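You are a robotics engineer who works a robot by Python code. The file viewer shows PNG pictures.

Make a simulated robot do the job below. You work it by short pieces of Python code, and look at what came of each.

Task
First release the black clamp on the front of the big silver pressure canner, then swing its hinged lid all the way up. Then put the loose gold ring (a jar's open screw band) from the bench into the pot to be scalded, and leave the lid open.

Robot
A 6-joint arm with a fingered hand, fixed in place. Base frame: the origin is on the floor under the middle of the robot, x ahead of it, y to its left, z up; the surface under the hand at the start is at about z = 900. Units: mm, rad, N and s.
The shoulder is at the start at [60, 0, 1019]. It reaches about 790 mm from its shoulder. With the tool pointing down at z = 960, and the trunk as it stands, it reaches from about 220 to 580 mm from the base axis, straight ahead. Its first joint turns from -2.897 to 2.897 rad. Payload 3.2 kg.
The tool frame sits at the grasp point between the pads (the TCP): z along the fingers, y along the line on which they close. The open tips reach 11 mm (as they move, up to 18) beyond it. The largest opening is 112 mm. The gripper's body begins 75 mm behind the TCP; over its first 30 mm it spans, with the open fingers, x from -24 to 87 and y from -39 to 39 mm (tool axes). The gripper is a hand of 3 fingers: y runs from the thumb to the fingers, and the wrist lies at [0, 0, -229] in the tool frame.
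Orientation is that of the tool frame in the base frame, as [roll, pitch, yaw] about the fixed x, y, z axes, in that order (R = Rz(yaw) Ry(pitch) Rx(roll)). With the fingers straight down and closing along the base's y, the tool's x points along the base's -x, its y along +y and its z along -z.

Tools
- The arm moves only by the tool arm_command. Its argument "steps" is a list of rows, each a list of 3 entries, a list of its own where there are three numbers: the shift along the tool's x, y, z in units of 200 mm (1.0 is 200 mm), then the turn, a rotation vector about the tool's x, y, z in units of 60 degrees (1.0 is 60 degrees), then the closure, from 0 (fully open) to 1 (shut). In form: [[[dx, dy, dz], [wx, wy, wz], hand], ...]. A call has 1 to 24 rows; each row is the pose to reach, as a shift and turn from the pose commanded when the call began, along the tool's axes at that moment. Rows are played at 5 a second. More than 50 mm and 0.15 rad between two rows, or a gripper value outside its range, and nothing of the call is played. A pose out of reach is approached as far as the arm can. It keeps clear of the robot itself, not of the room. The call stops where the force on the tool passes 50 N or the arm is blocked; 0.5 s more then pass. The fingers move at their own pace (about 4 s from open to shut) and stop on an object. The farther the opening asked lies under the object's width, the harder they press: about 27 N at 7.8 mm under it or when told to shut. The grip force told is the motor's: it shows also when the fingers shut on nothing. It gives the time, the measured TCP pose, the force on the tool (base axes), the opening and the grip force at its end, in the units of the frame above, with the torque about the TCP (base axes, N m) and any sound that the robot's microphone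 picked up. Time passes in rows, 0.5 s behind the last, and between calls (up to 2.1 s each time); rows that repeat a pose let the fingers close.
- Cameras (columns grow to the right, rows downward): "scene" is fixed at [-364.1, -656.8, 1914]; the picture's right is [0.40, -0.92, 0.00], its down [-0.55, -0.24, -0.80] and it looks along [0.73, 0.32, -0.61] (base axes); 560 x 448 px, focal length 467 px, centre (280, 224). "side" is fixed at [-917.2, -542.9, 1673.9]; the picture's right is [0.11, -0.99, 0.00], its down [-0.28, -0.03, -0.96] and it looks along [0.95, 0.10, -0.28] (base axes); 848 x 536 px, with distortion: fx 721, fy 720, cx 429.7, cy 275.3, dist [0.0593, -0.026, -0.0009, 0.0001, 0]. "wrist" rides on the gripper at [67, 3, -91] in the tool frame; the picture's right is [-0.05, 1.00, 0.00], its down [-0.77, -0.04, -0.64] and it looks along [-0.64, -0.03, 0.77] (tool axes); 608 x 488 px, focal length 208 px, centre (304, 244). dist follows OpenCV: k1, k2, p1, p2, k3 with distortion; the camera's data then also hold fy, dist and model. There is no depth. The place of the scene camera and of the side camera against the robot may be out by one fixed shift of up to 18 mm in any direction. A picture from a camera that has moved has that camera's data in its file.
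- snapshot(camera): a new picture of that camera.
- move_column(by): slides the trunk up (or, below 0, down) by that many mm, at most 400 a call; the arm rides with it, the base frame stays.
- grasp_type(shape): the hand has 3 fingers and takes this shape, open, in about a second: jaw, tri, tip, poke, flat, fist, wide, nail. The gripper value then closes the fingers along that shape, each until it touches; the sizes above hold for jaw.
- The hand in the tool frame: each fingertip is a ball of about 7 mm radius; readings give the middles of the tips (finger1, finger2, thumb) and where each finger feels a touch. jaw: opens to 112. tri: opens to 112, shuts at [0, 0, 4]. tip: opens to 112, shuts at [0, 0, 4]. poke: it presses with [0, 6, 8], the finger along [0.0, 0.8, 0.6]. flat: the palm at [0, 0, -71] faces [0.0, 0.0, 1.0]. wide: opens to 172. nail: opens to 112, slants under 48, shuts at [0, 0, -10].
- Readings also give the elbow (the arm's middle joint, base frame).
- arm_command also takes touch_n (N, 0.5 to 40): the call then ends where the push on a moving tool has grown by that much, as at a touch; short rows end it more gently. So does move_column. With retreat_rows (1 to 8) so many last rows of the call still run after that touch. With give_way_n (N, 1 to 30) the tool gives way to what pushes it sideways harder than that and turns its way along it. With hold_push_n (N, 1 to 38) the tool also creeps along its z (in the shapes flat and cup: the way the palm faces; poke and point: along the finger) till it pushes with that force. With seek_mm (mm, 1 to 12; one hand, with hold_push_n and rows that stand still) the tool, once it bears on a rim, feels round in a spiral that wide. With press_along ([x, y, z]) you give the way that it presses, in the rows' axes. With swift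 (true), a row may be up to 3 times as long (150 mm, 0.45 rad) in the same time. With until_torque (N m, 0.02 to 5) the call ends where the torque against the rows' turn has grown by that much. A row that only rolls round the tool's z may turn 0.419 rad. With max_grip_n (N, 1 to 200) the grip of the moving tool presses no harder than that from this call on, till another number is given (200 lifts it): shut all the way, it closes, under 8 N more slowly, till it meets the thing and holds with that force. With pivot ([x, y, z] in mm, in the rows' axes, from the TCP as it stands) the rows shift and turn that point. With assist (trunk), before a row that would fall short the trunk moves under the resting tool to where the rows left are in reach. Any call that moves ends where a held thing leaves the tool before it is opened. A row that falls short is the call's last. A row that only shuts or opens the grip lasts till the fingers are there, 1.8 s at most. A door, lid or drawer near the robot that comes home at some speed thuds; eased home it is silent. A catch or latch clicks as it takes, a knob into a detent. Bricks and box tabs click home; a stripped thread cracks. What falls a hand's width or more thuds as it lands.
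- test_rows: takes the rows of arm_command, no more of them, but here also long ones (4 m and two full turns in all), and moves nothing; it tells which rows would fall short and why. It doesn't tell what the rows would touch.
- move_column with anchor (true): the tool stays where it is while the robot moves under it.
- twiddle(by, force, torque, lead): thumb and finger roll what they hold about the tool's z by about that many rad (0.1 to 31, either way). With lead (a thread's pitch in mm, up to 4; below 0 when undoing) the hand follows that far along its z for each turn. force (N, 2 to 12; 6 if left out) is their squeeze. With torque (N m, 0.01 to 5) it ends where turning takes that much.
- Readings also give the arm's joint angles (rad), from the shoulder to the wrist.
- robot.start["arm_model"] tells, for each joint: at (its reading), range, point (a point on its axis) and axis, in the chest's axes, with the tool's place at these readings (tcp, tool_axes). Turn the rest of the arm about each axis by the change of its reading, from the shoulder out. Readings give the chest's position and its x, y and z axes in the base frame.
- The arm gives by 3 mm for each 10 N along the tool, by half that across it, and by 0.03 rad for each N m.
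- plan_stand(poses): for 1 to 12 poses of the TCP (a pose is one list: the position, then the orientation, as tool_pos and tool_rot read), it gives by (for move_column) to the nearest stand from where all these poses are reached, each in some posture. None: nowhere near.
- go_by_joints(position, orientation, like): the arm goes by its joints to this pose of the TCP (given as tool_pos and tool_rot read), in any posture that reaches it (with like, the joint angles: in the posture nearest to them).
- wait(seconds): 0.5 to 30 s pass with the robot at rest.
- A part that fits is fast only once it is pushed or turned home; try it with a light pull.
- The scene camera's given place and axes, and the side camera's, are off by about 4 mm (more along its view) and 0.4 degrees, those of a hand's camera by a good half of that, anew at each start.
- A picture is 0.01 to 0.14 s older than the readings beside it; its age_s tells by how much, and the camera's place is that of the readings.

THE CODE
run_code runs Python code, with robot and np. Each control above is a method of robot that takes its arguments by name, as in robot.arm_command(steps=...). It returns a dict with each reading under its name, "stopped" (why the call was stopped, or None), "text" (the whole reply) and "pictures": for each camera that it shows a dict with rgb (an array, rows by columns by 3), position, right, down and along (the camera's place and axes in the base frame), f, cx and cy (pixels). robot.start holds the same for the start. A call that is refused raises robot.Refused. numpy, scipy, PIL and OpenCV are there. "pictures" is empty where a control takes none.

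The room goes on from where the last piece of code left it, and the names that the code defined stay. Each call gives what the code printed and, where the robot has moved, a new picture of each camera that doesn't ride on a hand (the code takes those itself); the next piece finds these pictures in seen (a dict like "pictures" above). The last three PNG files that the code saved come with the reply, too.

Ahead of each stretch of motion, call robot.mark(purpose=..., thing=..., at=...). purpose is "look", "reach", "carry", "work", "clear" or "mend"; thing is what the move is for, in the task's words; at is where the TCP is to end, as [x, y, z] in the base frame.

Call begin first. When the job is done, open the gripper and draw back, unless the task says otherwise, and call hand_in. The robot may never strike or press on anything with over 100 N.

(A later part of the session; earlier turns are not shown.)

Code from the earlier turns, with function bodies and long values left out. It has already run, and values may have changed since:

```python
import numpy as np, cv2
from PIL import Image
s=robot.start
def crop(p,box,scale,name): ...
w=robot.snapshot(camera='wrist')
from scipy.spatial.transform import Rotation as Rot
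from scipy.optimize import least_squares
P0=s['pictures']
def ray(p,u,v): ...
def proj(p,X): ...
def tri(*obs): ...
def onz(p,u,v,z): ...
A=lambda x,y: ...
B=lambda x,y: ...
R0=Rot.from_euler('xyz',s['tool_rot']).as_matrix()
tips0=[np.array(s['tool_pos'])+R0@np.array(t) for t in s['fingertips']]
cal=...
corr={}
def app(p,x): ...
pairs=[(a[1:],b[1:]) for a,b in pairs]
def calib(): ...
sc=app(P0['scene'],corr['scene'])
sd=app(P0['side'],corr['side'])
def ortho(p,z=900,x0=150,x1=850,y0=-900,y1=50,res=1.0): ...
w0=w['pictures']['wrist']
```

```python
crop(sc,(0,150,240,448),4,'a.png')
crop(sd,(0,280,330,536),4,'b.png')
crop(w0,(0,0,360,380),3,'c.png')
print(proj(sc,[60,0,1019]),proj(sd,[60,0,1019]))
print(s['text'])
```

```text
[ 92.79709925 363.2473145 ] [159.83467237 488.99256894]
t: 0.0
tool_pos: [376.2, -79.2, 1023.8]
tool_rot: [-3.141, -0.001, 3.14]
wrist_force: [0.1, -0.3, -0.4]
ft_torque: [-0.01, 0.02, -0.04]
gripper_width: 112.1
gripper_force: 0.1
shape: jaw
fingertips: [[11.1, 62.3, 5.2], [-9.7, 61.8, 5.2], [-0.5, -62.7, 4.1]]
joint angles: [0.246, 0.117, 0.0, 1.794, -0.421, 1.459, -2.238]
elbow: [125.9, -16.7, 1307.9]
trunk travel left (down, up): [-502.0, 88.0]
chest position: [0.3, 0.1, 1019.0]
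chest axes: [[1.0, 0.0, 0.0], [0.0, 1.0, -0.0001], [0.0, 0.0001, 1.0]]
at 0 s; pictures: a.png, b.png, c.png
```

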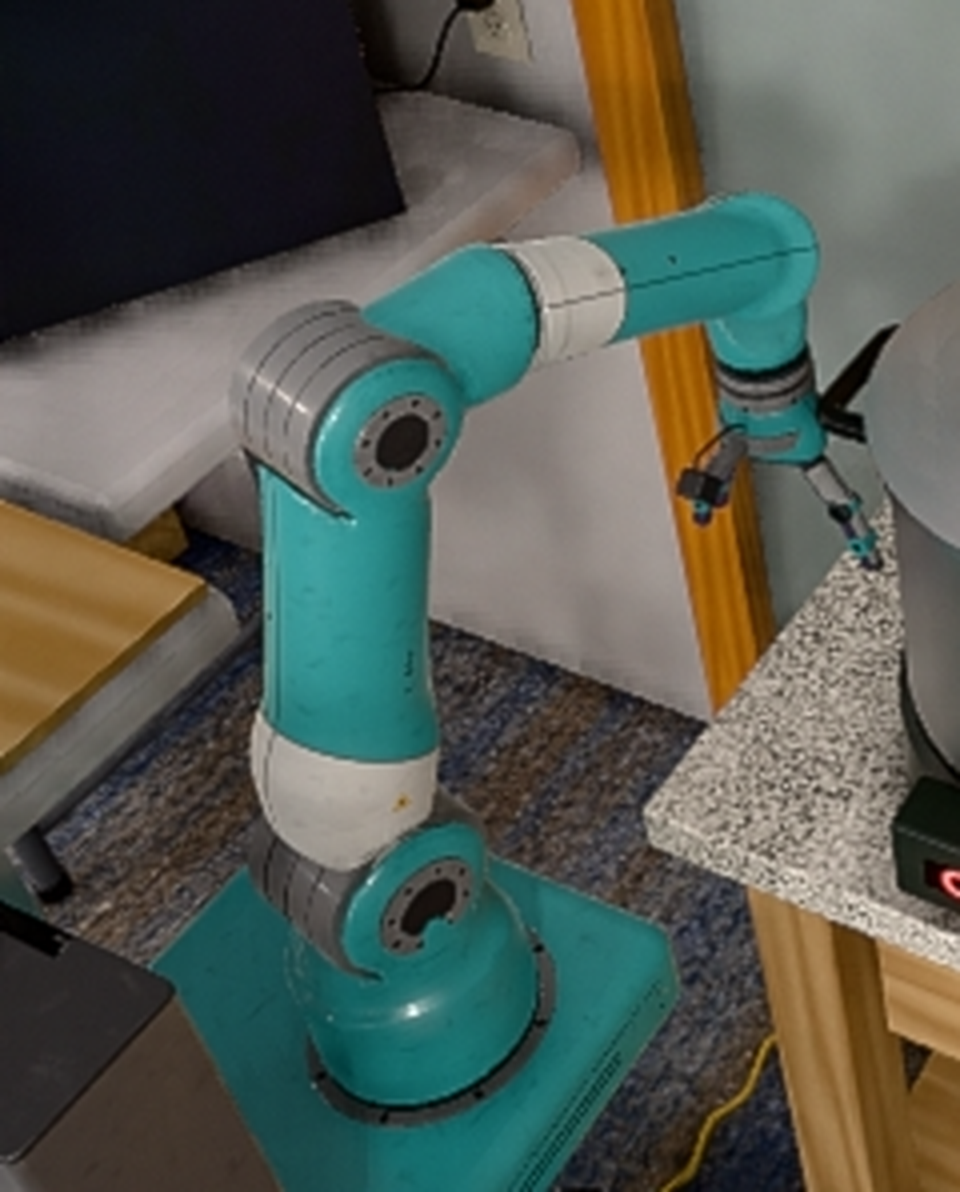

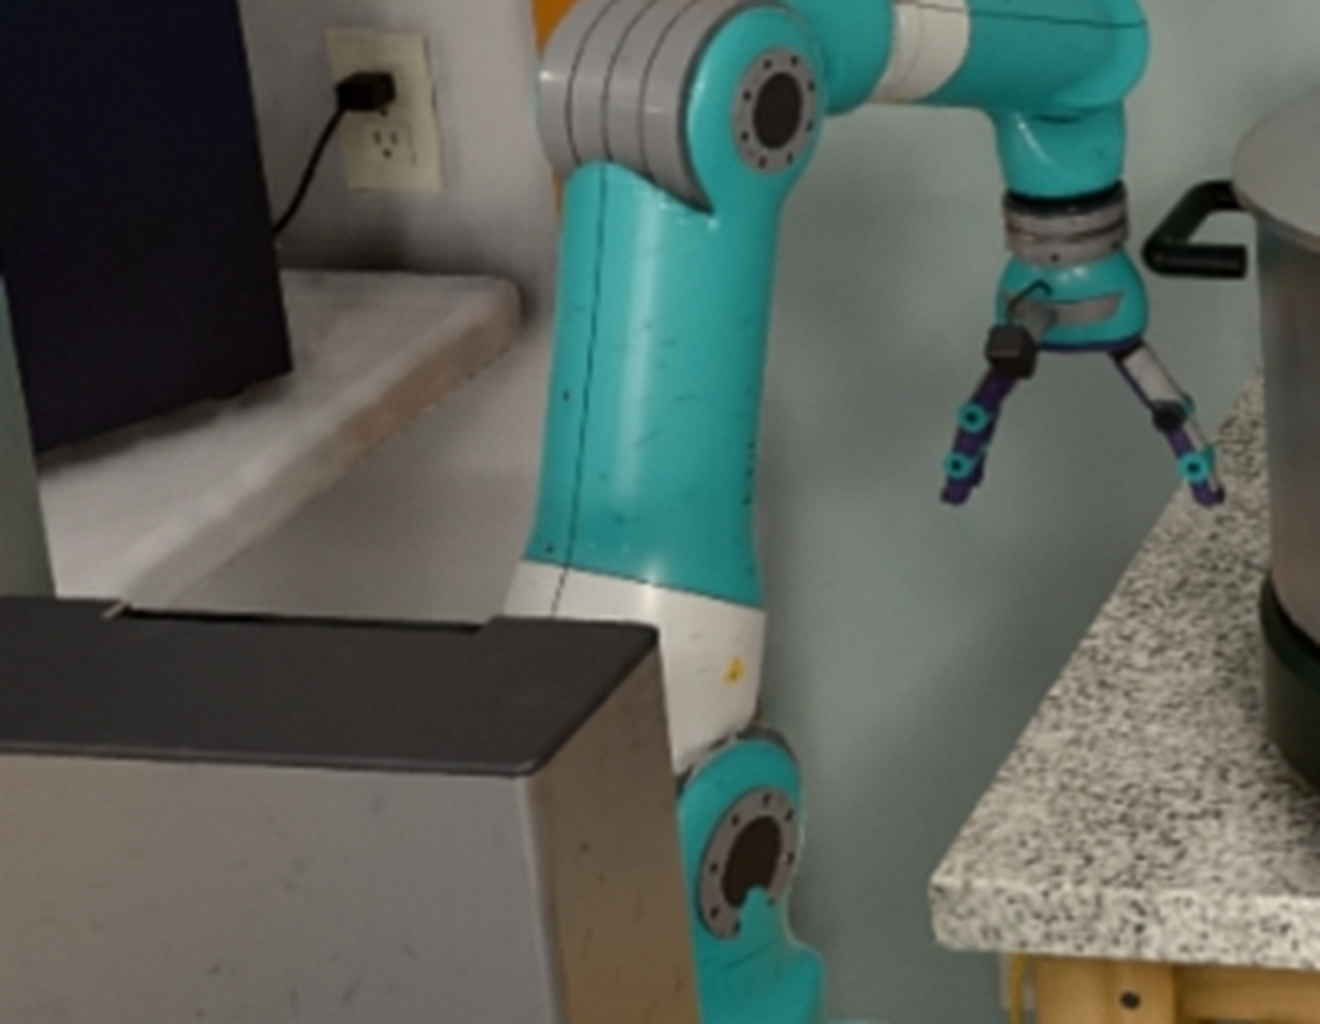

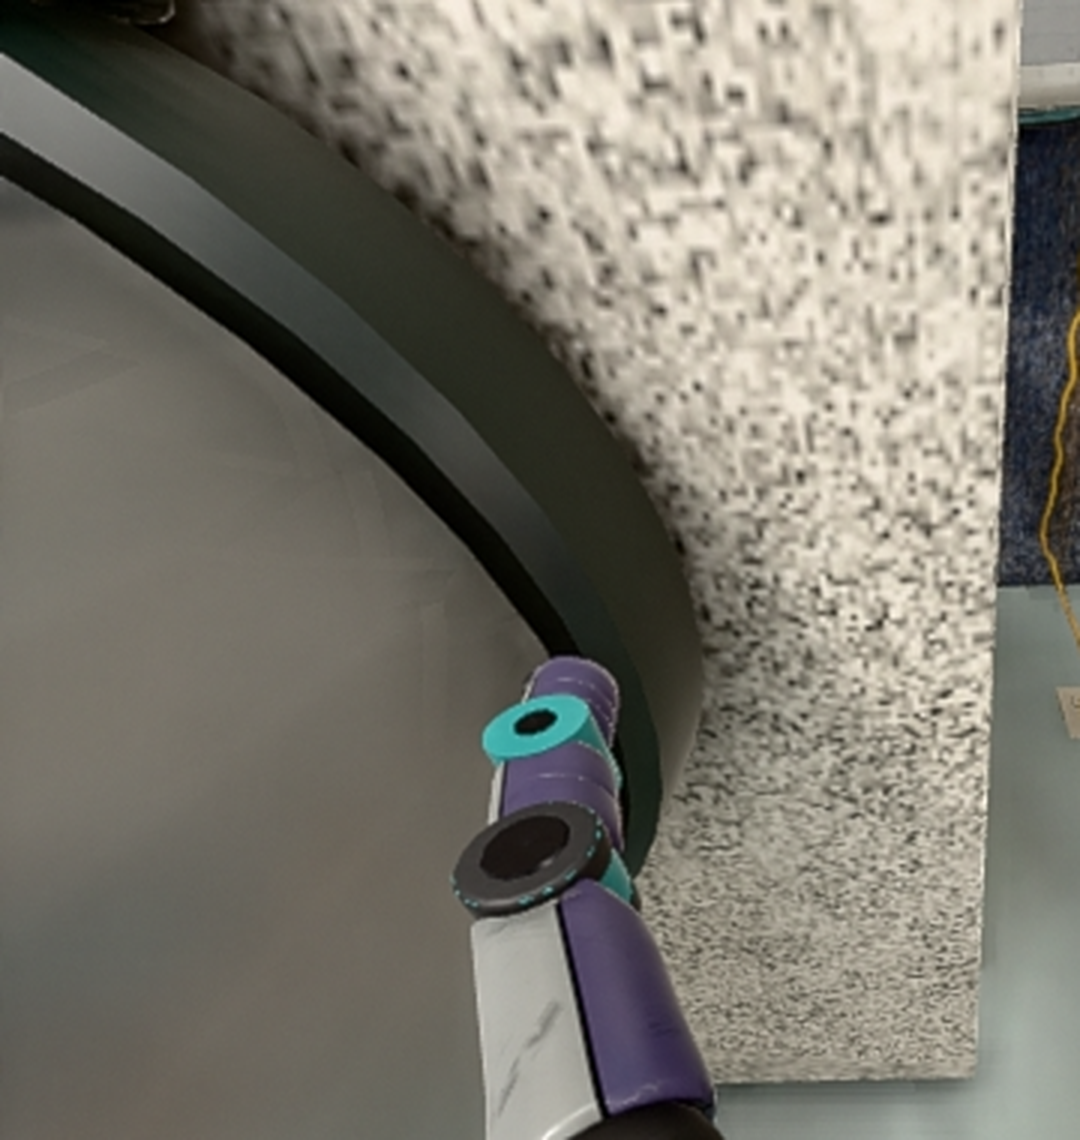

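```python
# lid rim outline points
ptsA=[(183,370),(200,440),(240,497),(300,548),(420,588),(500,594),(600,586),(700,556),(780,508),(840,440),(861,370),(850,300),(800,232),(230,252)]
ptsB=[(153,325),(175,368),(240,405),(320,428),(500,441),(600,432),(700,406),(770,372),(806,322)]
th=np.linspace(0,2*np.pi,1440)
def circ(c,r): return np.stack([c[0]+r*np.cos(th),c[1]+r*np.sin(th),np.full_like(th,c[2])],1)
def res(x):
    C=circ(x[:3],x[3]);r=[]
    for f,pts in((A,ptsA),(B,ptsB)):
        uv=proj(f(0,0)[0],C)
        for q in pts: r.append(np.min(np.linalg.norm(uv-np.array(f(*q)[1:]),axis=1)))
    return r
o=least_squares(res,[400,-320,1203,158],diff_step=1e-3);print(o.x,np.round(o.fun,1))
print('grey box corner',tri((sc,43.5,397),(sd,164,437)))
print('pot handle L corner',tri((sc,140+600/9,190+575/9),(sd,210+555/7,260+595/7)))
print('pot handle R corner',tri(A(885,600),B(872,445)),tri(A(930,472),B(875,380)))
print('bench corner',tri((sc,162,353),(sd,233,500)),'wall',onz(sc,400,256,900),onz(w0,324,359,900))
print('shelf corner',tri((sc,240,52),(sd,304,116)),'towel holder',tri((sc,218,91),(sd,251,196)))
am=s['arm_model']
Q0=np.array(am['at']);PT=np.array(am['point']);AX=np.array(am['axis']);RG=np.array(am['range'])
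TA=np.array(am['tool_axes']).T;TC=np.array(am['tcp'])
JJ=[0,1,3,4,5,6]
def rotm(a,t):
    a=np.array(a,float);a=a/np.linalg.norm(a);K=np.array([[0,-a[2],a[1]],[a[2],0,-a[0]],[-a[1],a[0],0]])
    return np.eye(3)+np.sin(t)*K+(1-np.cos(t))*K@K
def fk(q,cz=1019.):
    R=np.eye(3);t=np.array([0,0,cz]);pts=[];axs=[]
    for j in JJ:
        pts.append(R@PT[j]+t);axs.append(R@AX[j])
        Rj=rotm(AX[j],q[j]-Q0[j]);t=t+R@(PT[j]-Rj@PT[j]);R=R@Rj
    return R@TC+t,R@TA,np.array(pts),np.array(axs)
def ik(p,Rt,q,cz=1019.,n=60):
    q=np.array(q,float)
    for i in range(n):
        x,R,pts,axs=fk(q,cz)
        e=np.r_[(p-x)/200,Rot.from_matrix(Rt@R.T).as_rotvec()]
        if np.linalg.norm(e)<1e-4:break
        J=np.vstack([np.cross(axs,x-pts).T/200,axs.T])
        d=J.T@np.linalg.solve(J@J.T+1e-4*np.eye(6),e)
        d*=min(1,0.3/np.abs(d).max());q[JJ]+=d;q=np.clip(q,RG[:,0],RG[:,1])
    return q,np.linalg.norm(e)
print(fk(Q0)[0])
print([m for m in dir(robot) if not m.startswith('_')])
```

```text
[ 416.99045374 -317.10835008 1191.11720881  160.83547179] [0.1 0.2 0.7 1.8 1.1 0.2 0.5 1.3 1.8 1.5 0.5 1.  1.8 0.7 1.  1.8 0.9 0.1
 1.  1.3 0.7 0.4 0.5]
grey box corner (array([-117.2, -111.7, 1213.5]), [0.9, 0.9])
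pot handle L corner (array([ 368. , -126.7, 1147.5]), [0.3, 0.3])
pot handle R corner (array([ 368.2, -513.8, 1149.5]), [0.4, 0.4]) (array([ 455.7, -511.4, 1149.6]), [1.3, 1.3])
bench corner (array([217.2, -53.1, 897. ]), [1.9, 1.9]) wall [ 854.5 -543.   900. ] [854.5 -50.2 900. ]
shelf corner (array([ 623.7, -108.3, 1567.6]), [0.6, 0.6]) towel holder (array([ 864.1,  108.6, 1350.9]), [0.1, 0.1])
[ 376.1  -79.6 1024.8]
['Refused', 'start']
at 0 s; pictures: none, as the robot has not moved
```

```python
from scipy.interpolate import CubicSpline, PchipInterpolator
from scipy.spatial.transform import RotationSpline, Slerp
np.set_printoptions(suppress=True,precision=2,linewidth=160)
class S: pass
st=S();st.p=np.array(s['tool_pos'],float);st.R=R0.copy();st.g=0.;st.r=s
def unit(v): v=np.array(v,float);return v/np.linalg.norm(v)
def frame(z,y):
    z=unit(z);y=np.array(y,float);y=unit(y-(y@z)*z);return np.stack([np.cross(y,z),y,z],1)
def mpose(r): return np.array(r['tool_pos'],float),Rot.from_euler('xyz',r['tool_rot']).as_matrix()
def rows(path):
    return [[[float(v) for v in st.R.T@(np.array(p)-st.p)/200],[float(v) for v in Rot.from_matrix(st.R.T@R).as_rotvec()/(np.pi/3)],float(np.clip(g,0,1))] for p,R,g in path]
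def spline(wps,step=35,ang=0.12,start=None,ease=True,n=None):
    wps=[start or (st.p,st.R,st.g)]+list(wps)
    Pp=np.array([w_[0] for w_ in wps],float);Rs=Rot.from_matrix([w_[1] for w_ in wps]);G=[w_[2] for w_ in wps]
    d=np.maximum(np.linalg.norm(np.diff(Pp,axis=0),axis=1)/step,(Rs[:-1].inv()*Rs[1:]).magnitude()/ang)+1e-3
    t=np.r_[0,np.cumsum(d)]
    cs=CubicSpline(t,Pp,bc_type='natural');rs=RotationSpline(t,Rs) if len(t)>2 else Slerp(t,Rs)
    if n is None: n=int(np.ceil(t[-1]))+(1 if ease and t[-1]>2 else 0)
    wgt=np.ones(n)
    if ease and n>3: wgt[0]=wgt[-1]=0.5
    tt=np.minimum(np.cumsum(wgt)/wgt.sum()*t[-1],t[-1])
    return [(cs(u),rs(u).as_matrix(),float(np.interp(u,t,G))) for u in tt]
def brief(r):
    print('\n'.join(l for l in r['text'].split('\n') if not l.startswith(('chest axes','trunk travel'))))
def go(path,show=True,**kw):
    r=robot.arm_command(steps=rows(path),**kw);st.r=r
    p,R=mpose(r)
    if r['stopped'] or any(k in kw for k in('give_way_n','hold_push_n')) or np.linalg.norm(p-path[-1][0])>6:
        st.p,st.R=p,R
    else: st.p,st.R=np.array(path[-1][0],float),path[-1][1]
    st.g=path[-1][2]
    if show: print('stopped:',r['stopped']);brief(r)
    return r
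POT=np.array([410.,-319.])
def sd_cyl(X,c,r,z0,z1):
    a=np.linalg.norm(X[:,:2]-c,axis=1)-r;b=np.maximum(z0-X[:,2],X[:,2]-z1)
    return np.minimum(np.maximum(a,b),0)+np.hypot(np.maximum(a,0),np.maximum(b,0))
def sd_box(X,lo,hi):
    q=np.maximum(np.array(lo)-X,X-np.array(hi));return np.linalg.norm(np.maximum(q,0),axis=1)+np.minimum(q.max(1),0)
def world(X):
    return {'pot':sd_cyl(X,POT,151,900,1192),'plate':sd_cyl(X,POT,160,900,960),'lid':sd_cyl(X,POT,161,1190,1210),
     'hL':sd_box(X,[360,-175,1140],[465,-118,1158]),'lidh':sd_box(X,[310,-380,1215],[335,-260,1275]),'ctrl':sd_box(X,[230,-402,900],[290,-235,975]),
     'bench':sd_box(X,[215,-2000,0],[860,-50,900]),'grey':sd_box(X,[-500,-112,0],[-117,400,1215]),'shelf':sd_box(X,[620,-2000,1540],[860,-105,1570])}
def spheres(q,cz,g):
    x,R,pts,axs=fk(q,cz);o=56*(1-g)+7
    L=[]
    for sg in(1,-1):
        L+=[([0,sg*o,4],8),([0,sg*(o+2),-15],11),([0,sg*(0.6*o+20),-45],14)]
    L+=[([0,0,-100],42),([0,0,-135],36),([0,0,-175],36),([0,0,-229],48),([69,3,-93],22),([45,3,-100],16)]
    C=[x+R@np.array(c) for c,_ in L];r=[a for _,a in L]
    for u in np.linspace(0,1,5):
        C+=[pts[1]*(1-u)+pts[2]*u,pts[3]*(1-u)+pts[4]*u];r+=[62,42]
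    return np.array(C),np.array(r)
def check(path,q=None,cz=None,wf=None,pr=True):
    q=np.array(st.r['joint angles']) if q is None else q;cz=st.r['chest position'][2] if cz is None else cz
    for i,(p,R,g) in enumerate(path):
        q2,e=ik(np.array(p),R,q,cz);C,r=spheres(q2,cz,g);d={k:(v-r) for k,v in (wf or world)(C).items()};k=min(d,key=lambda k:d[k].min())
        if pr: print(i,np.round(p),q2[JJ],'dq%.2f e%.3f'%(np.abs(q2-q).max(),e),k,int(d[k].argmin()),round(d[k].min()))
        q=q2
    return q
def Rp(a): return frame([np.cos(np.radians(a)),0,-np.sin(np.radians(a))],[0,1,0])
path1=spline([([290,-72,1060],Rp(82),0.2),([215,-120,1140],Rp(62),0.4),([195,-215,1210],Rp(45),0.55)])
check(path1)
print(robot.test_rows(steps=rows(path1))['text'])
```

```text
0 [ 360.  -76. 1029.] [ 0.25  0.05  1.87 -0.4   1.43 -2.23] dq0.07 e0.000 hL 6 1
1 [ 329.  -72. 1041.] [ 0.28 -0.1   1.98 -0.38  1.41 -2.26] dq0.14 e0.000 hL 6 17
2 [ 299.  -71. 1055.] [ 0.32 -0.24  2.07 -0.37  1.43 -2.32] dq0.14 e0.000 hL 6 45
3 [ 272.  -76. 1073.] [ 0.42 -0.38  2.12 -0.34  1.46 -2.44] dq0.14 e0.000 grey 18 62
4 [ 248.  -86. 1095.] [ 0.61 -0.5   2.13 -0.27  1.52 -2.66] dq0.22 e0.000 grey 18 46
5 [ 228. -102. 1119.] [ 0.9  -0.57  2.1  -0.17  1.63 -2.99] dq0.33 e0.000 grey 18 55
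6 [ 214. -122. 1142.] [ 1.22 -0.56  2.05 -0.09  1.78 -3.  ] dq0.31 e0.345 grey 18 82
7 [ 205. -146. 1163.] [ 1.45 -0.49  1.97 -0.04  1.92 -3.  ] dq0.23 e0.609 lid 3 102
8 [ 199. -172. 1183.] [ 1.58 -0.4   1.88 -0.01  2.03 -3.  ] dq0.14 e0.769 lid 0 87
9 [ 196. -201. 1201.] [ 1.66 -0.3   1.78  0.03  2.1  -3.  ] dq0.10 e0.865 lid 0 69
10 [ 195. -215. 1210.] [ 1.69 -0.25  1.73  0.05  2.14 -3.  ] dq0.05 e0.900 lid 0 63
would fall short: row 7, 8, 9, 10, 11 (row 7: joint 6 at its end (1 is at the shoulder); short by 32.0 mm and 0.087 rad; another posture of the arm reaches the last pose; with assist the robot looks for a place from which the rows are in reach)
fingertips at the last pose, as now bent (base frame): [[191.0, -154.0, 1200.0], [205.0, -154.0, 1214.0], [198.0, -279.0, 1208.0]]
at 0 s; pictures: scene, side
```

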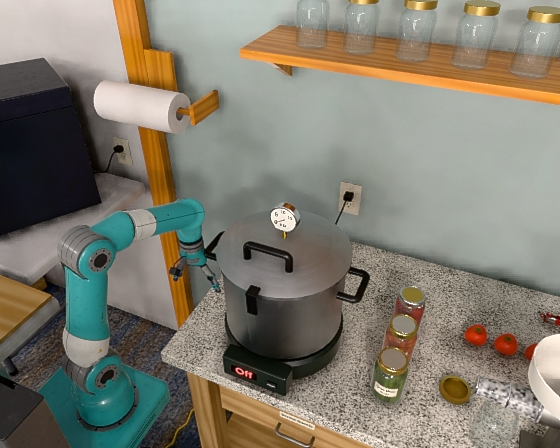

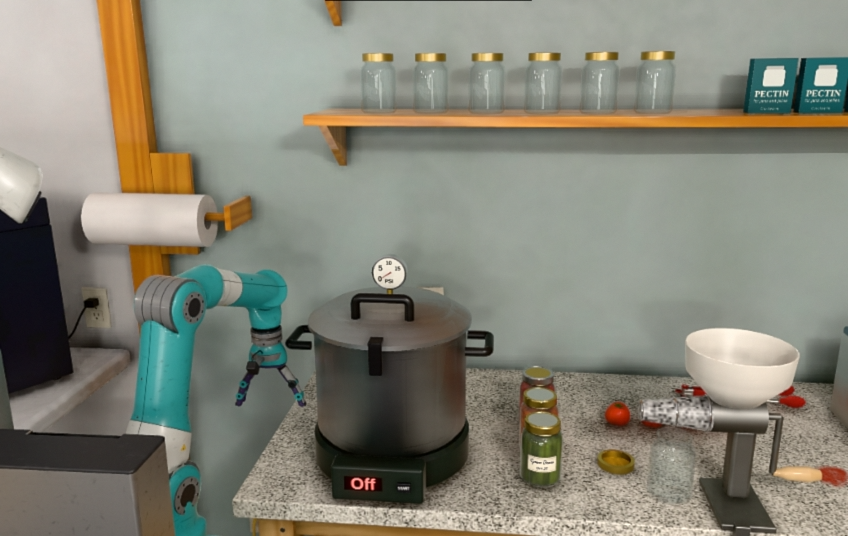

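```python
def Rf(a): return frame([np.cos(np.radians(a)),0,-np.sin(np.radians(a))],[0,-1,0])
def Rzy(yaw,tilt):  # yaw of a down-pointing tool, then tilt of its z toward +x
    return rotm([0,-1,0],np.radians(tilt))@rotm([0,0,1],np.radians(yaw))@Rp(90)
path1=spline([([290,-68,1050],Rzy(-15,3),0.15),([225,-120,1120],Rzy(-75,15),0.35),([205,-220,1195],Rzy(-130,30),0.5),([205,-320,1245],Rzy(-180,45),0.55)],ang=0.14)
qc=check(path1)
H=np.array([572,-319,1197.])
def lidT(th_): return rotm([0,1,0],np.radians(th_))
print()
for phi in (30,45,60,75,90):
  for yaw in (30,45,60,75,90):
    p=np.array([410-145*np.cos(np.radians(phi)),-319+145*np.sin(np.radians(phi)),1197])
    z=np.array([np.cos(np.radians(yaw)),-np.sin(np.radians(yaw)),0])
    print(phi,yaw,[round(np.linalg.norm(H+lidT(t)@(p-229*z-H)-[60,0,1107])) for t in (0,30,60,80,90,100,110,120)])
```

```text
0 [ 358.  -76. 1029.] [ 0.25  0.05  1.86 -0.41  1.45 -2.19] dq0.07 e0.000 hL 6 1
1 [ 324.  -71. 1039.] [ 0.27 -0.09  1.98 -0.41  1.45 -2.12] dq0.14 e0.000 hL 6 19
2 [ 293.  -68. 1049.] [ 0.3  -0.21  2.06 -0.41  1.48 -2.05] dq0.12 e0.000 hL 6 45
3 [ 270.  -68. 1058.] [ 0.34 -0.31  2.1  -0.42  1.52 -2.  ] dq0.10 e0.000 hL 6 68
4 [ 252.  -70. 1067.] [ 0.39 -0.38  2.12 -0.42  1.56 -1.94] dq0.07 e0.000 grey 18 62
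5 [ 241.  -74. 1076.] [ 0.45 -0.43  2.13 -0.42  1.6  -1.89] dq0.06 e0.000 grey 18 53
6 [ 233.  -81. 1085.] [ 0.53 -0.46  2.11 -0.41  1.63 -1.84] dq0.07 e0.000 grey 18 50
7 [ 229.  -89. 1094.] [ 0.61 -0.47  2.09 -0.4   1.65 -1.79] dq0.08 e0.000 grey 18 51
8 [ 227.  -99. 1103.] [ 0.69 -0.48  2.06 -0.37  1.67 -1.73] dq0.08 e0.000 grey 18 55
9 [ 226. -110. 1112.] [ 0.78 -0.47  2.03 -0.35  1.7  -1.68] dq0.09 e0.000 grey 18 61
10 [ 225. -122. 1122.] [ 0.87 -0.45  1.99 -0.32  1.72 -1.64] dq0.09 e0.000 grey 18 68
11 [ 223. -135. 1132.] [ 0.96 -0.44  1.95 -0.29  1.75 -1.6 ] dq0.09 e0.000 lid 2 71
12 [ 220. -148. 1143.] [ 1.05 -0.41  1.9  -0.26  1.79 -1.57] dq0.09 e0.000 lid 1 59
13 [ 217. -162. 1154.] [ 1.15 -0.39  1.85 -0.24  1.83 -1.53] dq0.09 e0.000 lid 1 48
14 [ 213. -176. 1165.] [ 1.23 -0.35  1.8  -0.21  1.88 -1.5 ] dq0.09 e0.000 lid 1 40
15 [ 210. -191. 1176.] [ 1.31 -0.31  1.74 -0.19  1.93 -1.46] dq0.08 e0.000 lid 0 33
16 [ 207. -206. 1186.] [ 1.38 -0.26  1.68 -0.17  1.98 -1.4 ] dq0.07 e0.000 lid 0 29
17 [ 205. -221. 1195.] [ 1.43 -0.21  1.61 -0.15  2.03 -1.34] dq0.07 e0.000 lid 0 26
18 [ 203. -236. 1204.] [ 1.48 -0.16  1.54 -0.14  2.08 -1.27] dq0.07 e0.000 lid 0 25
19 [ 203. -251. 1213.] [ 1.52 -0.1   1.47 -0.12  2.13 -1.18] dq0.09 e0.000 lid 0 26
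20 [ 203. -266. 1220.] [ 1.55 -0.04  1.4  -0.1   2.17 -1.08] dq0.10 e0.000 lid 0 28
21 [ 203. -282. 1228.] [ 1.58  0.02  1.33 -0.08  2.21 -0.98] dq0.11 e0.000 lid 0 33
22 [ 204. -297. 1235.] [ 1.6   0.07  1.26 -0.05  2.23 -0.86] dq0.12 e0.000 lid 0 38
23 [ 205. -312. 1242.] [ 1.62  0.12  1.2  -0.02  2.24 -0.72] dq0.13 e0.000 lid 0 43
24 [ 205. -320. 1245.] [ 1.62  0.15  1.16  0.    2.24 -0.65] dq0.07 e0.000 lid 3 46

30 30 [162, 370, 592, 724, 782, 834, 881, 921]
30 45 [138, 348, 565, 692, 749, 799, 844, 883]
30 60 [150, 337, 539, 659, 712, 760, 802, 838]
30 75 [190, 339, 517, 625, 674, 717, 756, 789]
30 90 [242, 352, 501, 594, 636, 675, 709, 738]
45 30 [145, 355, 574, 703, 760, 812, 857, 897]
45 45 [136, 340, 551, 674, 729, 779, 823, 860]
45 60 [162, 335, 528, 643, 695, 741, 782, 817]
45 75 [209, 342, 510, 612, 658, 700, 737, 769]
45 90 [264, 360, 496, 583, 623, 659, 691, 719]
60 30 [144, 345, 556, 681, 736, 786, 830, 868]
60 45 [150, 335, 536, 654, 707, 754, 796, 833]
60 60 [186, 338, 517, 626, 674, 718, 757, 791]
60 75 [238, 351, 503, 598, 640, 679, 714, 744]
60 90 [294, 374, 493, 571, 607, 640, 670, 695]
75 30 [159, 340, 539, 658, 710, 758, 800, 836]
75 45 [176, 336, 522, 633, 683, 728, 767, 802]
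75 60 [218, 345, 507, 608, 653, 693, 730, 761]
75 75 [272, 364, 497, 582, 621, 656, 688, 715]
75 90 [329, 392, 491, 559, 590, 619, 645, 668]
90 30 [186, 341, 525, 635, 684, 729, 769, 803]
90 45 [209, 342, 510, 612, 659, 700, 737, 769]
90 60 [253, 356, 499, 589, 630, 667, 701, 729]
90 75 [308, 381, 493, 567, 601, 632, 661, 685]
90 90 [366, 413, 492, 547, 573, 598, 619, 639]
at 0 s; pictures: none, as the robot has not moved
```

```python
path1=spline([([290,-66,1050],Rzy(-15,3),0.15),([220,-120,1125],Rzy(-75,15),0.35),([197,-220,1200],Rzy(-130,30),0.5),([203,-320,1245],Rzy(-180,45),0.55)],ang=0.14)
print(len(path1),robot.test_rows(steps=rows(path1))['text'])
robot.mark(purpose='reach',thing='black clamp',at=[243,-320,1203])
r=robot.grasp_type(shape='tip');brief(r)
r=go(path1[:16])
def wsnap(name='c.png',k=2):
    p=robot.snapshot(camera='wrist')['pictures']['wrist']
    Image.fromarray(p['rgb']).resize((608*k,488*k),Image.LANCZOS).save(name);return p
w1=wsnap()
```

```text
Traceback (most recent call last):
  File "code9", line 3, in <module>
    print(len(path1),robot.test_rows(steps=rows(path1))['text'])
                     ~~~~~~~~~~~~~~~^^^^^^^^^^^^^^^^^^^
Refused: the rows must be a list of 1 to 24 entries
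at 0 s; pictures: none, as the robot has not moved
```

```python
print(len(path1),robot.test_rows(steps=rows(path1[:24]))['text'])
robot.mark(purpose='reach',thing='black clamp',at=[243,-320,1203])
r=robot.grasp_type(shape='tip');brief(r)
r=go(path1[:16])
def wsnap(name='c.png',k=2):
    p=robot.snapshot(camera='wrist')['pictures']['wrist']
    Image.fromarray(p['rgb']).resize((608*k,488*k),Image.LANCZOS).save(name);return p
w1=wsnap()
```

```text
25 every row is in reach
fingertips at the last pose, as now bent (base frame): [[216.0, -374.0, 1248.0], [202.0, -376.0, 1234.0], [201.0, -250.0, 1237.0]]
t: 0.9
tool_pos: [376.2, -79.2, 1023.8]
tool_rot: [-3.141, -0.001, 3.14]
wrist_force: [-0.1, -0.1, -0.2]
ft_torque: [0.01, -0.03, -0.02]
gripper_width: 112.1
gripper_force: 0.1
shape: tip
fingertips: [[11.1, 62.3, 5.2], [-9.7, 61.8, 5.2], [-0.5, -62.7, 4.1]]
joint angles: [0.246, 0.117, 0.0, 1.794, -0.421, 1.459, -2.238]
elbow: [125.9, -16.7, 1307.9]
chest position: [0.3, 0.1, 1019.0]
stopped: None
t: 4.6
tool_pos: [201.8, -192.7, 1180.8]
tool_rot: [2.726, -0.185, 1.164]
wrist_force: [0.1, -0.3, 0.0]
ft_torque: [-0.02, 0.03, -0.06]
gripper_width: 56.6
gripper_force: 0.1
shape: tip
fingertips: [[10.3, 35.1, 4.3], [-9.2, 34.6, 4.7], [-0.3, -36.1, 2.8]]
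joint angles: [1.363, -0.307, 0.0, 1.716, -0.211, 1.984, -1.524]
elbow: [46.1, 56.4, 1311.4]
joints allow a turn about the tool's z of: [4.538, -1.396]
chest position: [0.2, 0.2, 1019.0]
at 5 s; pictures: scene, side, c.png
```

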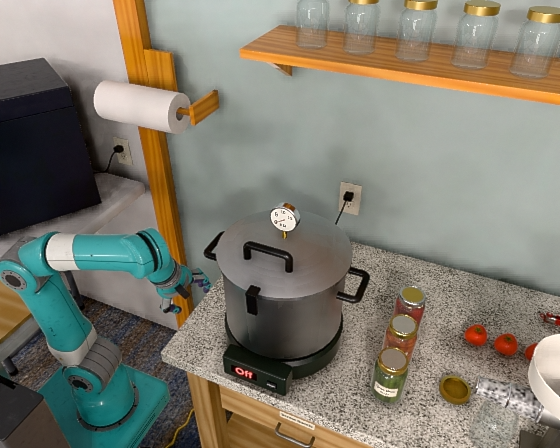

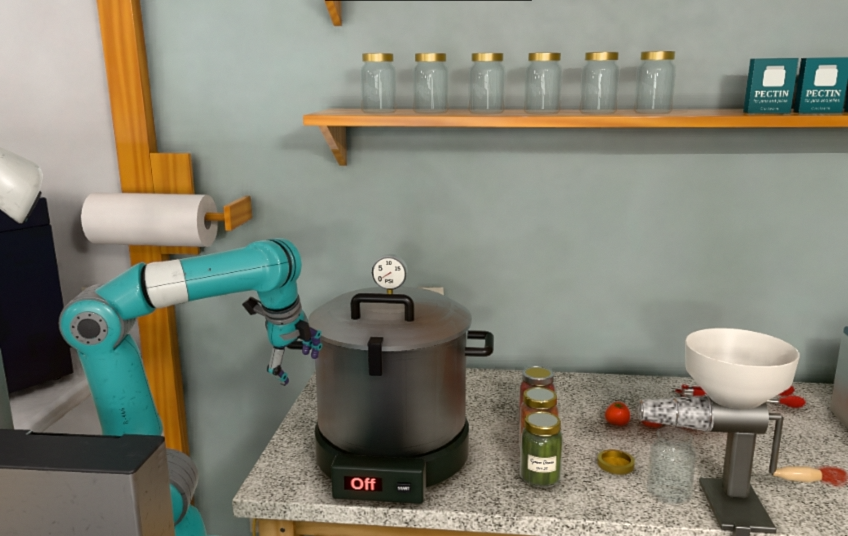

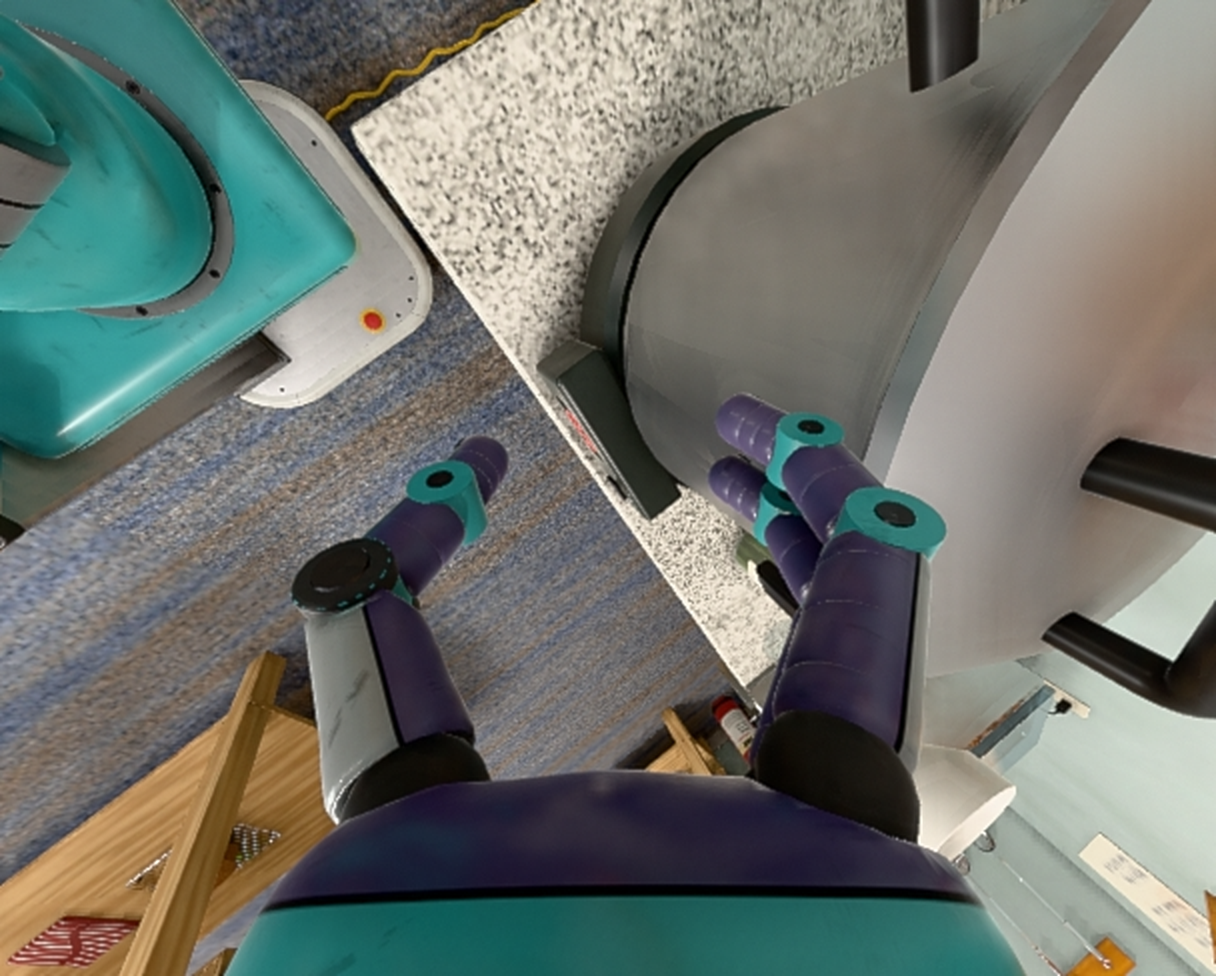

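```python
p0_,R0_=np.array(s['tool_pos']),R0
WC={k:R0.T@np.array(w0[k]) for k in('right','down','along')};WC['position']=R0.T@(w0['position']-p0_)
def wcam(p,R):
    c={k:R@WC[k] for k in('right','down','along')};c['position']=p+R@WC['position'];c.update(f=w0['f'],cx=304,cy=244);return c
for i,(p,R,g) in enumerate(path1):
    if i>=15:
        c=wcam(p,R);print(i,p,c['position'],2*proj(c,[240,-309,1207]),2*proj(c,[240,-309,1150]))
W=lambda p,x,y:(p,x/2,y/2)
print('handle L foot',tri(A(338,390),B(342,312),W(w1,1105,464)))
print('handle R foot',tri(A(546,455),B(558,319),W(w1,1060,626)))
print('bench corner',tri((sc,162,353),(sd,233,500),W(w1,351,127)),onz(*W(w1,351,127),900))
crop(w1,(330,200,480,350),7,'a.png')
```

```text
15 [ 201.99 -191.14 1181.23] [ 192.78 -131.75 1277.17] [848.95 647.58] [750.58 563.7 ]
16 [ 199.02 -205.82 1191.18] [ 192.69 -151.48 1290.29] [858.86 584.42] [754.12 519.81]
17 [ 196.93 -220.69 1200.41] [ 192.55 -172.54 1302.76] [853.58 523.15] [747.67 479.88]
18 [ 195.91 -235.72 1208.79] [ 192.49 -194.8  1314.28] [832.85 467.49] [732.27 446.42]
19 [ 195.88 -250.88 1216.4 ] [ 192.35 -218.02 1324.67] [797.62 420.87] [709.57 421.12]
20 [ 196.63 -266.13 1223.4 ] [ 191.93 -241.85 1333.87] [750.9 386.7] [681.9  405.14]
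21 [ 198.01 -281.47 1229.92] [ 191.08 -265.95 1341.84] [697.62 367.44] [652.08 398.96]
22 [ 199.83 -296.86 1236.09] [ 189.71 -289.96 1348.63] [643.65 363.7 ] [622.96 402.23]
23 [ 201.91 -312.28 1242.05] [ 187.76 -313.53 1354.36] [594.37 374.1 ] [596.97 413.79]
24 [ 203. -320. 1245.] [ 186.57 -325.04 1356.89] [572.77 383.75] [585.73 422.17]
handle L foot (array([ 319.8, -269.6, 1226.2]), [1.4, 0.6, 1.9])
handle R foot (array([ 319.7, -370. , 1226. ]), [1.8, 0.4, 2.2])
bench corner (array([217.9, -50.5, 895.9]), [3.6, 1.3, 3.7]) [216.5 -47.8 900. ]
at 5 s; pictures: a.png
```

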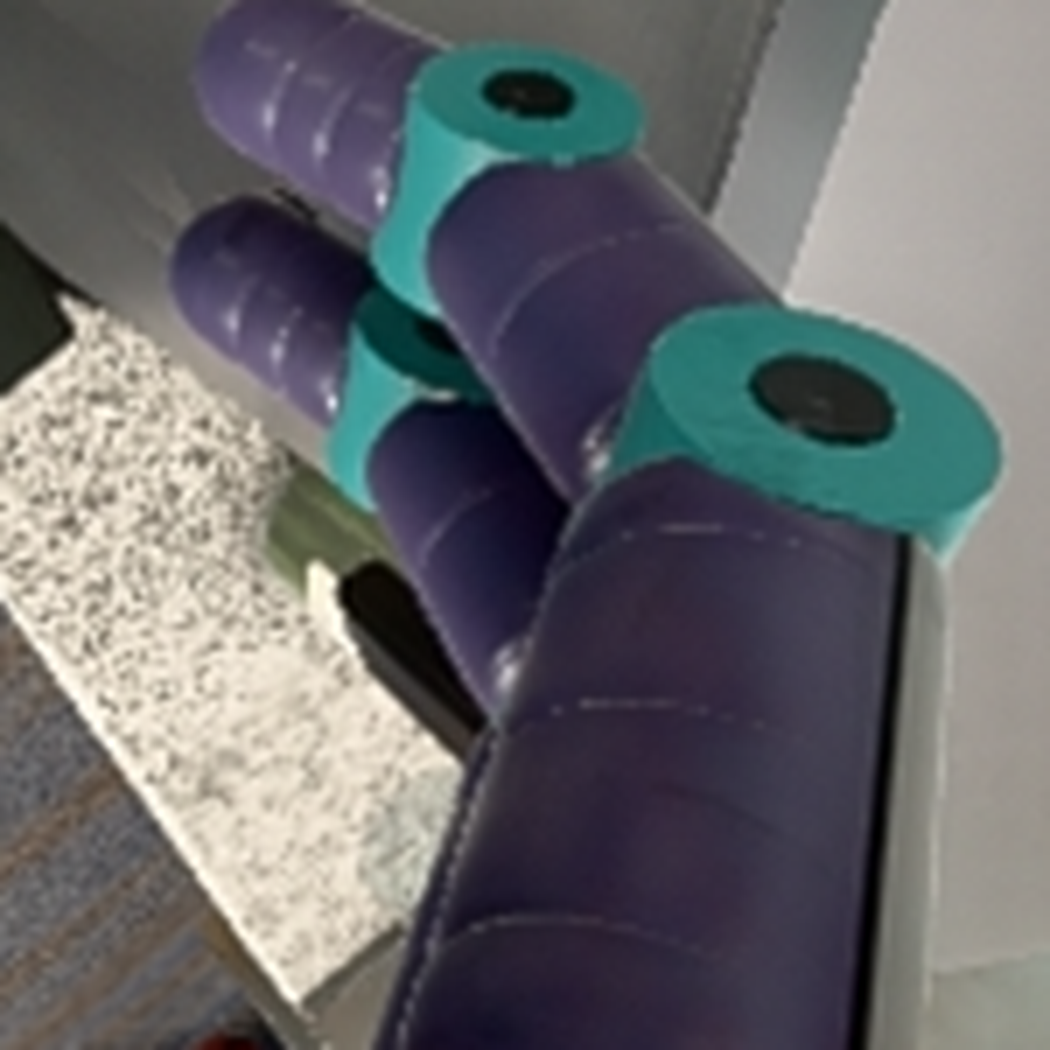

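```python
r=go(path1[16:23])
w2=wsnap()
crop(w2,(270,130,390,250),8,'a.png')
```

```text
stopped: None
t: 6.5
tool_pos: [198.5, -299.0, 1233.4]
tool_rot: [2.988, -0.711, 0.266]
wrist_force: [0.4, 0.5, -0.2]
ft_torque: [0.0, 0.01, -0.02]
gripper_width: 51.9
gripper_force: 0.1
shape: tip
fingertips: [[10.2, 31.6, 4.4], [-9.7, 32.3, 3.6], [-0.4, -34.0, 3.4]]
joint angles: [1.613, 0.084, 0.0, 1.248, -0.07, 2.264, -0.888]
elbow: [57.3, -56.3, 1310.6]
joints allow a turn about the tool's z of: [3.84, -2.094]
chest position: [0.3, 0.2, 1019.0]
at 6 s; pictures: scene, side, c.png, a.png
```

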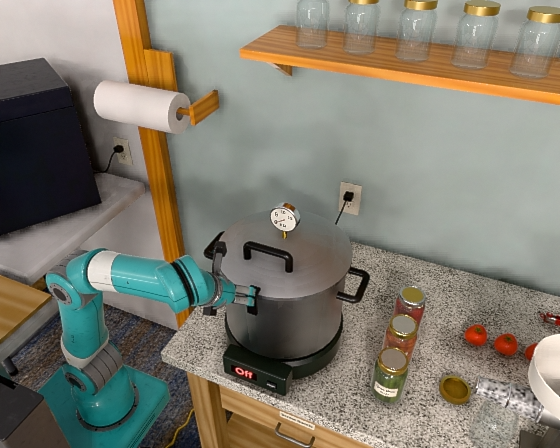

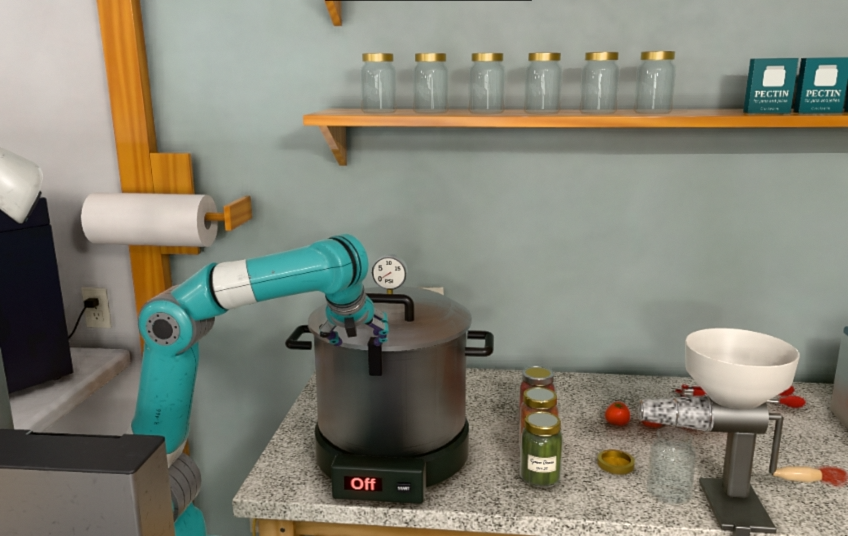

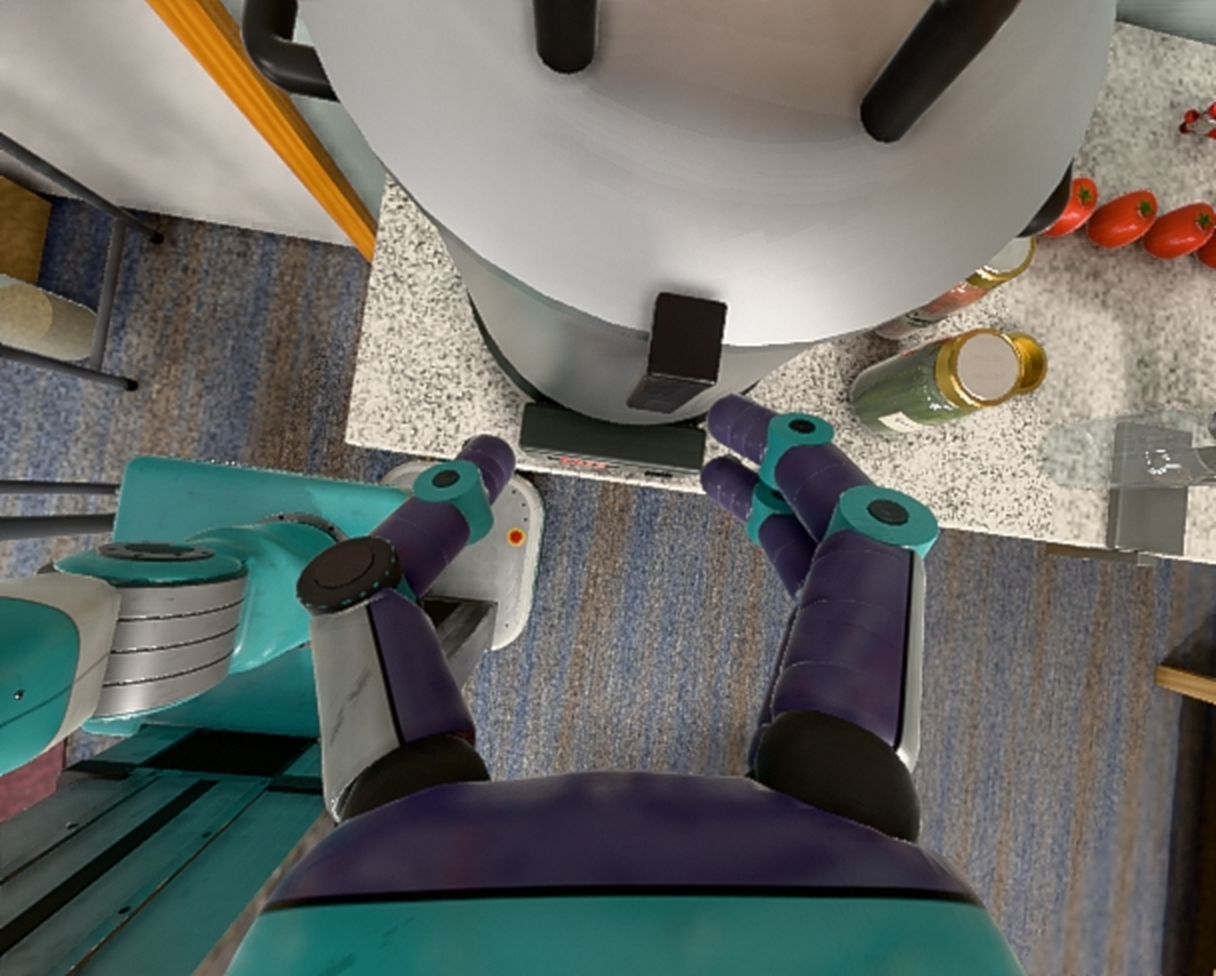

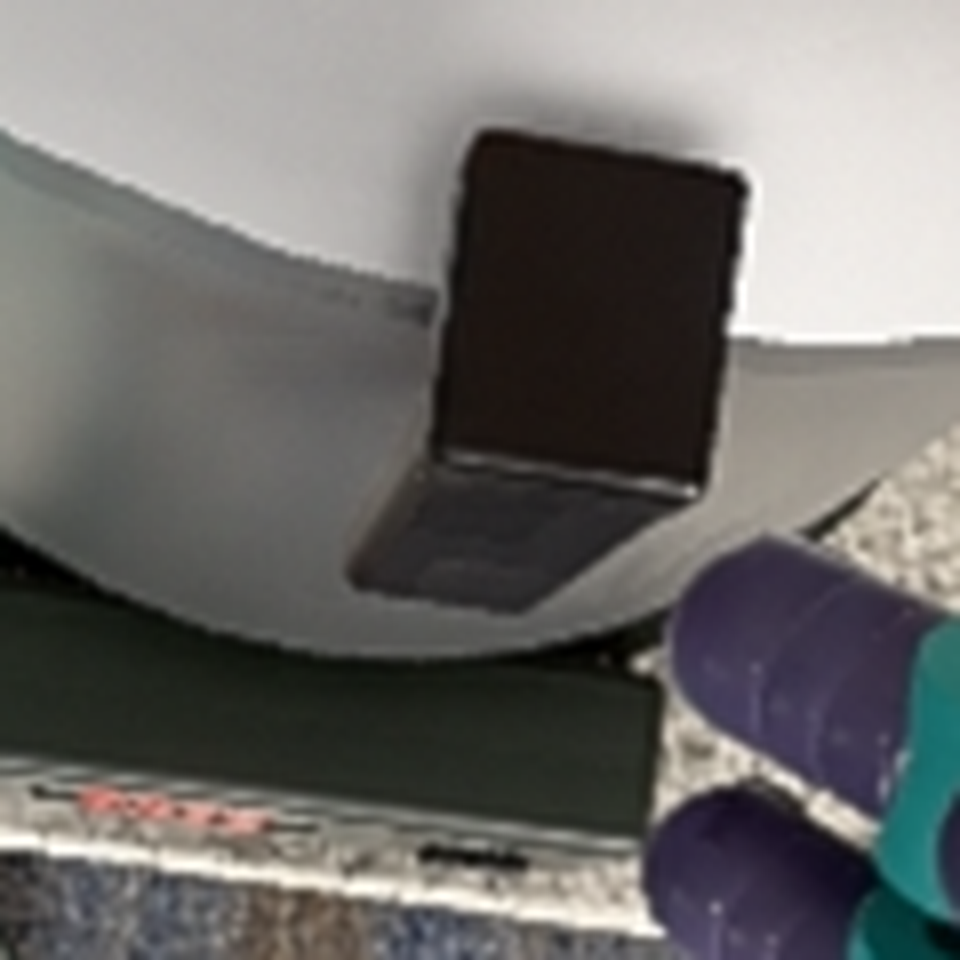

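```python
C2=lambda x,y:(w2,270+x/8,130+y/8)
C1=lambda x,y:(w1,330+x/7,200+y/7)
print('top back L',tri(A(356,526),B(402,389),C2(478,130)))
print('top back R',tri(A(404,540),B(453,390),C2(750,175)))
print('top front L',tri(A(329,568),B(392,421),C2(435,455)))
print('top front R',tri(A(379,583),B(444,423),C2(703,494)))
print('bot L',tri(A(337,660),B(397,541),C2(348,582)),tri(C2(348,582),C1(338,588)))
print('bot R',tri(A(383,676),B(446,543),C2(522,612)),tri(C2(522,612),C1(347,632)))
print('bot L back',tri(C1(385,563),C2(348,582)))
o_,d_=ray(*C1(385,563));print(o_+d_*(-308-o_[1])/d_[1])
o_,d_=ray(*C1(338,588));print(o_+d_*(-308-o_[1])/d_[1])
print('handle L foot',tri(W(w2,566,48),W(w1,1105,464)))
print('handle R foot',tri(W(w2,886,118),W(w1,1060,626)))
rim2=[(300,12),(322,65),(350,118),(385,168),(440,226),(500,272),(560,304),(620,326),(735,346),(800,343),(870,330),(930,303),(985,266),(1040,208),(1080,150),(1105,80),(1116,20)]
rim1=[(1148,2),(1100,70),(1060,130),(1000,222),(960,300),(925,375),(892,470)]
rim1b=[(1108,2),(1060,70),(1000,168),(950,252),(915,320),(885,390),(865,450)]
def fitc(obs,x0,fixr=None):
    def res(x): return [np.linalg.norm(onz_(p,u/2,v/2,x[2])[:2]-x[:2])-x[3] for p,pts in obs for u,v in pts]
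    o=least_squares(res,x0);print(o.x,np.round(o.fun,1));return o.x
def onz_(p,u,v,z):
    o,d=ray(p,u,v);return o+d*(z-o[2])/d[2]
x=fitc([(w2,rim2),(w1,rim1)],[410,-319,1200,160])
for z in (1186,1190,1194): print(z,[round(np.linalg.norm(onz_(w1,u/2,v/2,z)[:2]-x[:2]),1) for u,v in rim1b])
pm,Rm=mpose(st.r)
for t in st.r['fingertips']: print(2*proj(w2,pm+Rm@np.array(t)))
```

```text
top back L (array([ 260.4, -307.6, 1210.9]), [1.1, 1.2, 1.1])
top back R (array([ 260.3, -330.5, 1211.5]), [0.7, 0.9, 0.7])
top front L (array([ 234.8, -307.8, 1207.1]), [0.8, 0.8, 1.0])
top front R (array([ 235.1, -330.9, 1207.2]), [1.1, 0.6, 0.8])
bot L (array([ 237. , -307.8, 1149.4]), [0.3, 1.1, 1.3]) (array([ 235.5, -306.2, 1153.5]), [0.1, 0.1])
bot R (array([ 236.9, -329.6, 1149.1]), [0.6, 1.1, 1.7]) (array([ 237.3, -329.1, 1144.5]), [0.0, 0.0])
bot L back (array([ 238.8, -305.7, 1155.1]), [3.7, 3.7])
[ 243.2  -308.   1153.92]
[ 236.07 -308.   1152.3 ]
handle L foot (array([ 318.8, -267.4, 1228.2]), [0.3, 0.3])
handle R foot (array([ 319.4, -367.6, 1227.8]), [0.6, 0.6])
[ 408.16 -317.12 1202.56  159.02] [-0.2 -0.5 -0.2  0.1  0.4  0.6  0.3 -0.1 -0.  -0.1  0.6 -0.  -0.4 -1.   0.3  0.   0.4  0.6 -0.3 -0.6  0.7  0.1  0.2 -0.8]
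1186 [np.float64(152.9), np.float64(150.3), np.float64(147.0), np.float64(147.0), np.float64(147.5), np.float64(148.1), np.float64(148.7)]
1190 [np.float64(156.5), np.float64(154.8), np.float64(152.4), np.float64(153.0), np.float64(153.6), np.float64(154.2), np.float64(154.6)]
1194 [np.float64(160.4), np.float64(159.5), np.float64(158.0), np.float64(159.0), np.float64(159.8), np.float64(160.4), np.float64(160.5)]
[739.82 421.98]
[732.42 482.84]
[500.29 465.72]
at 6 s; pictures: none, as the robot has not moved
```

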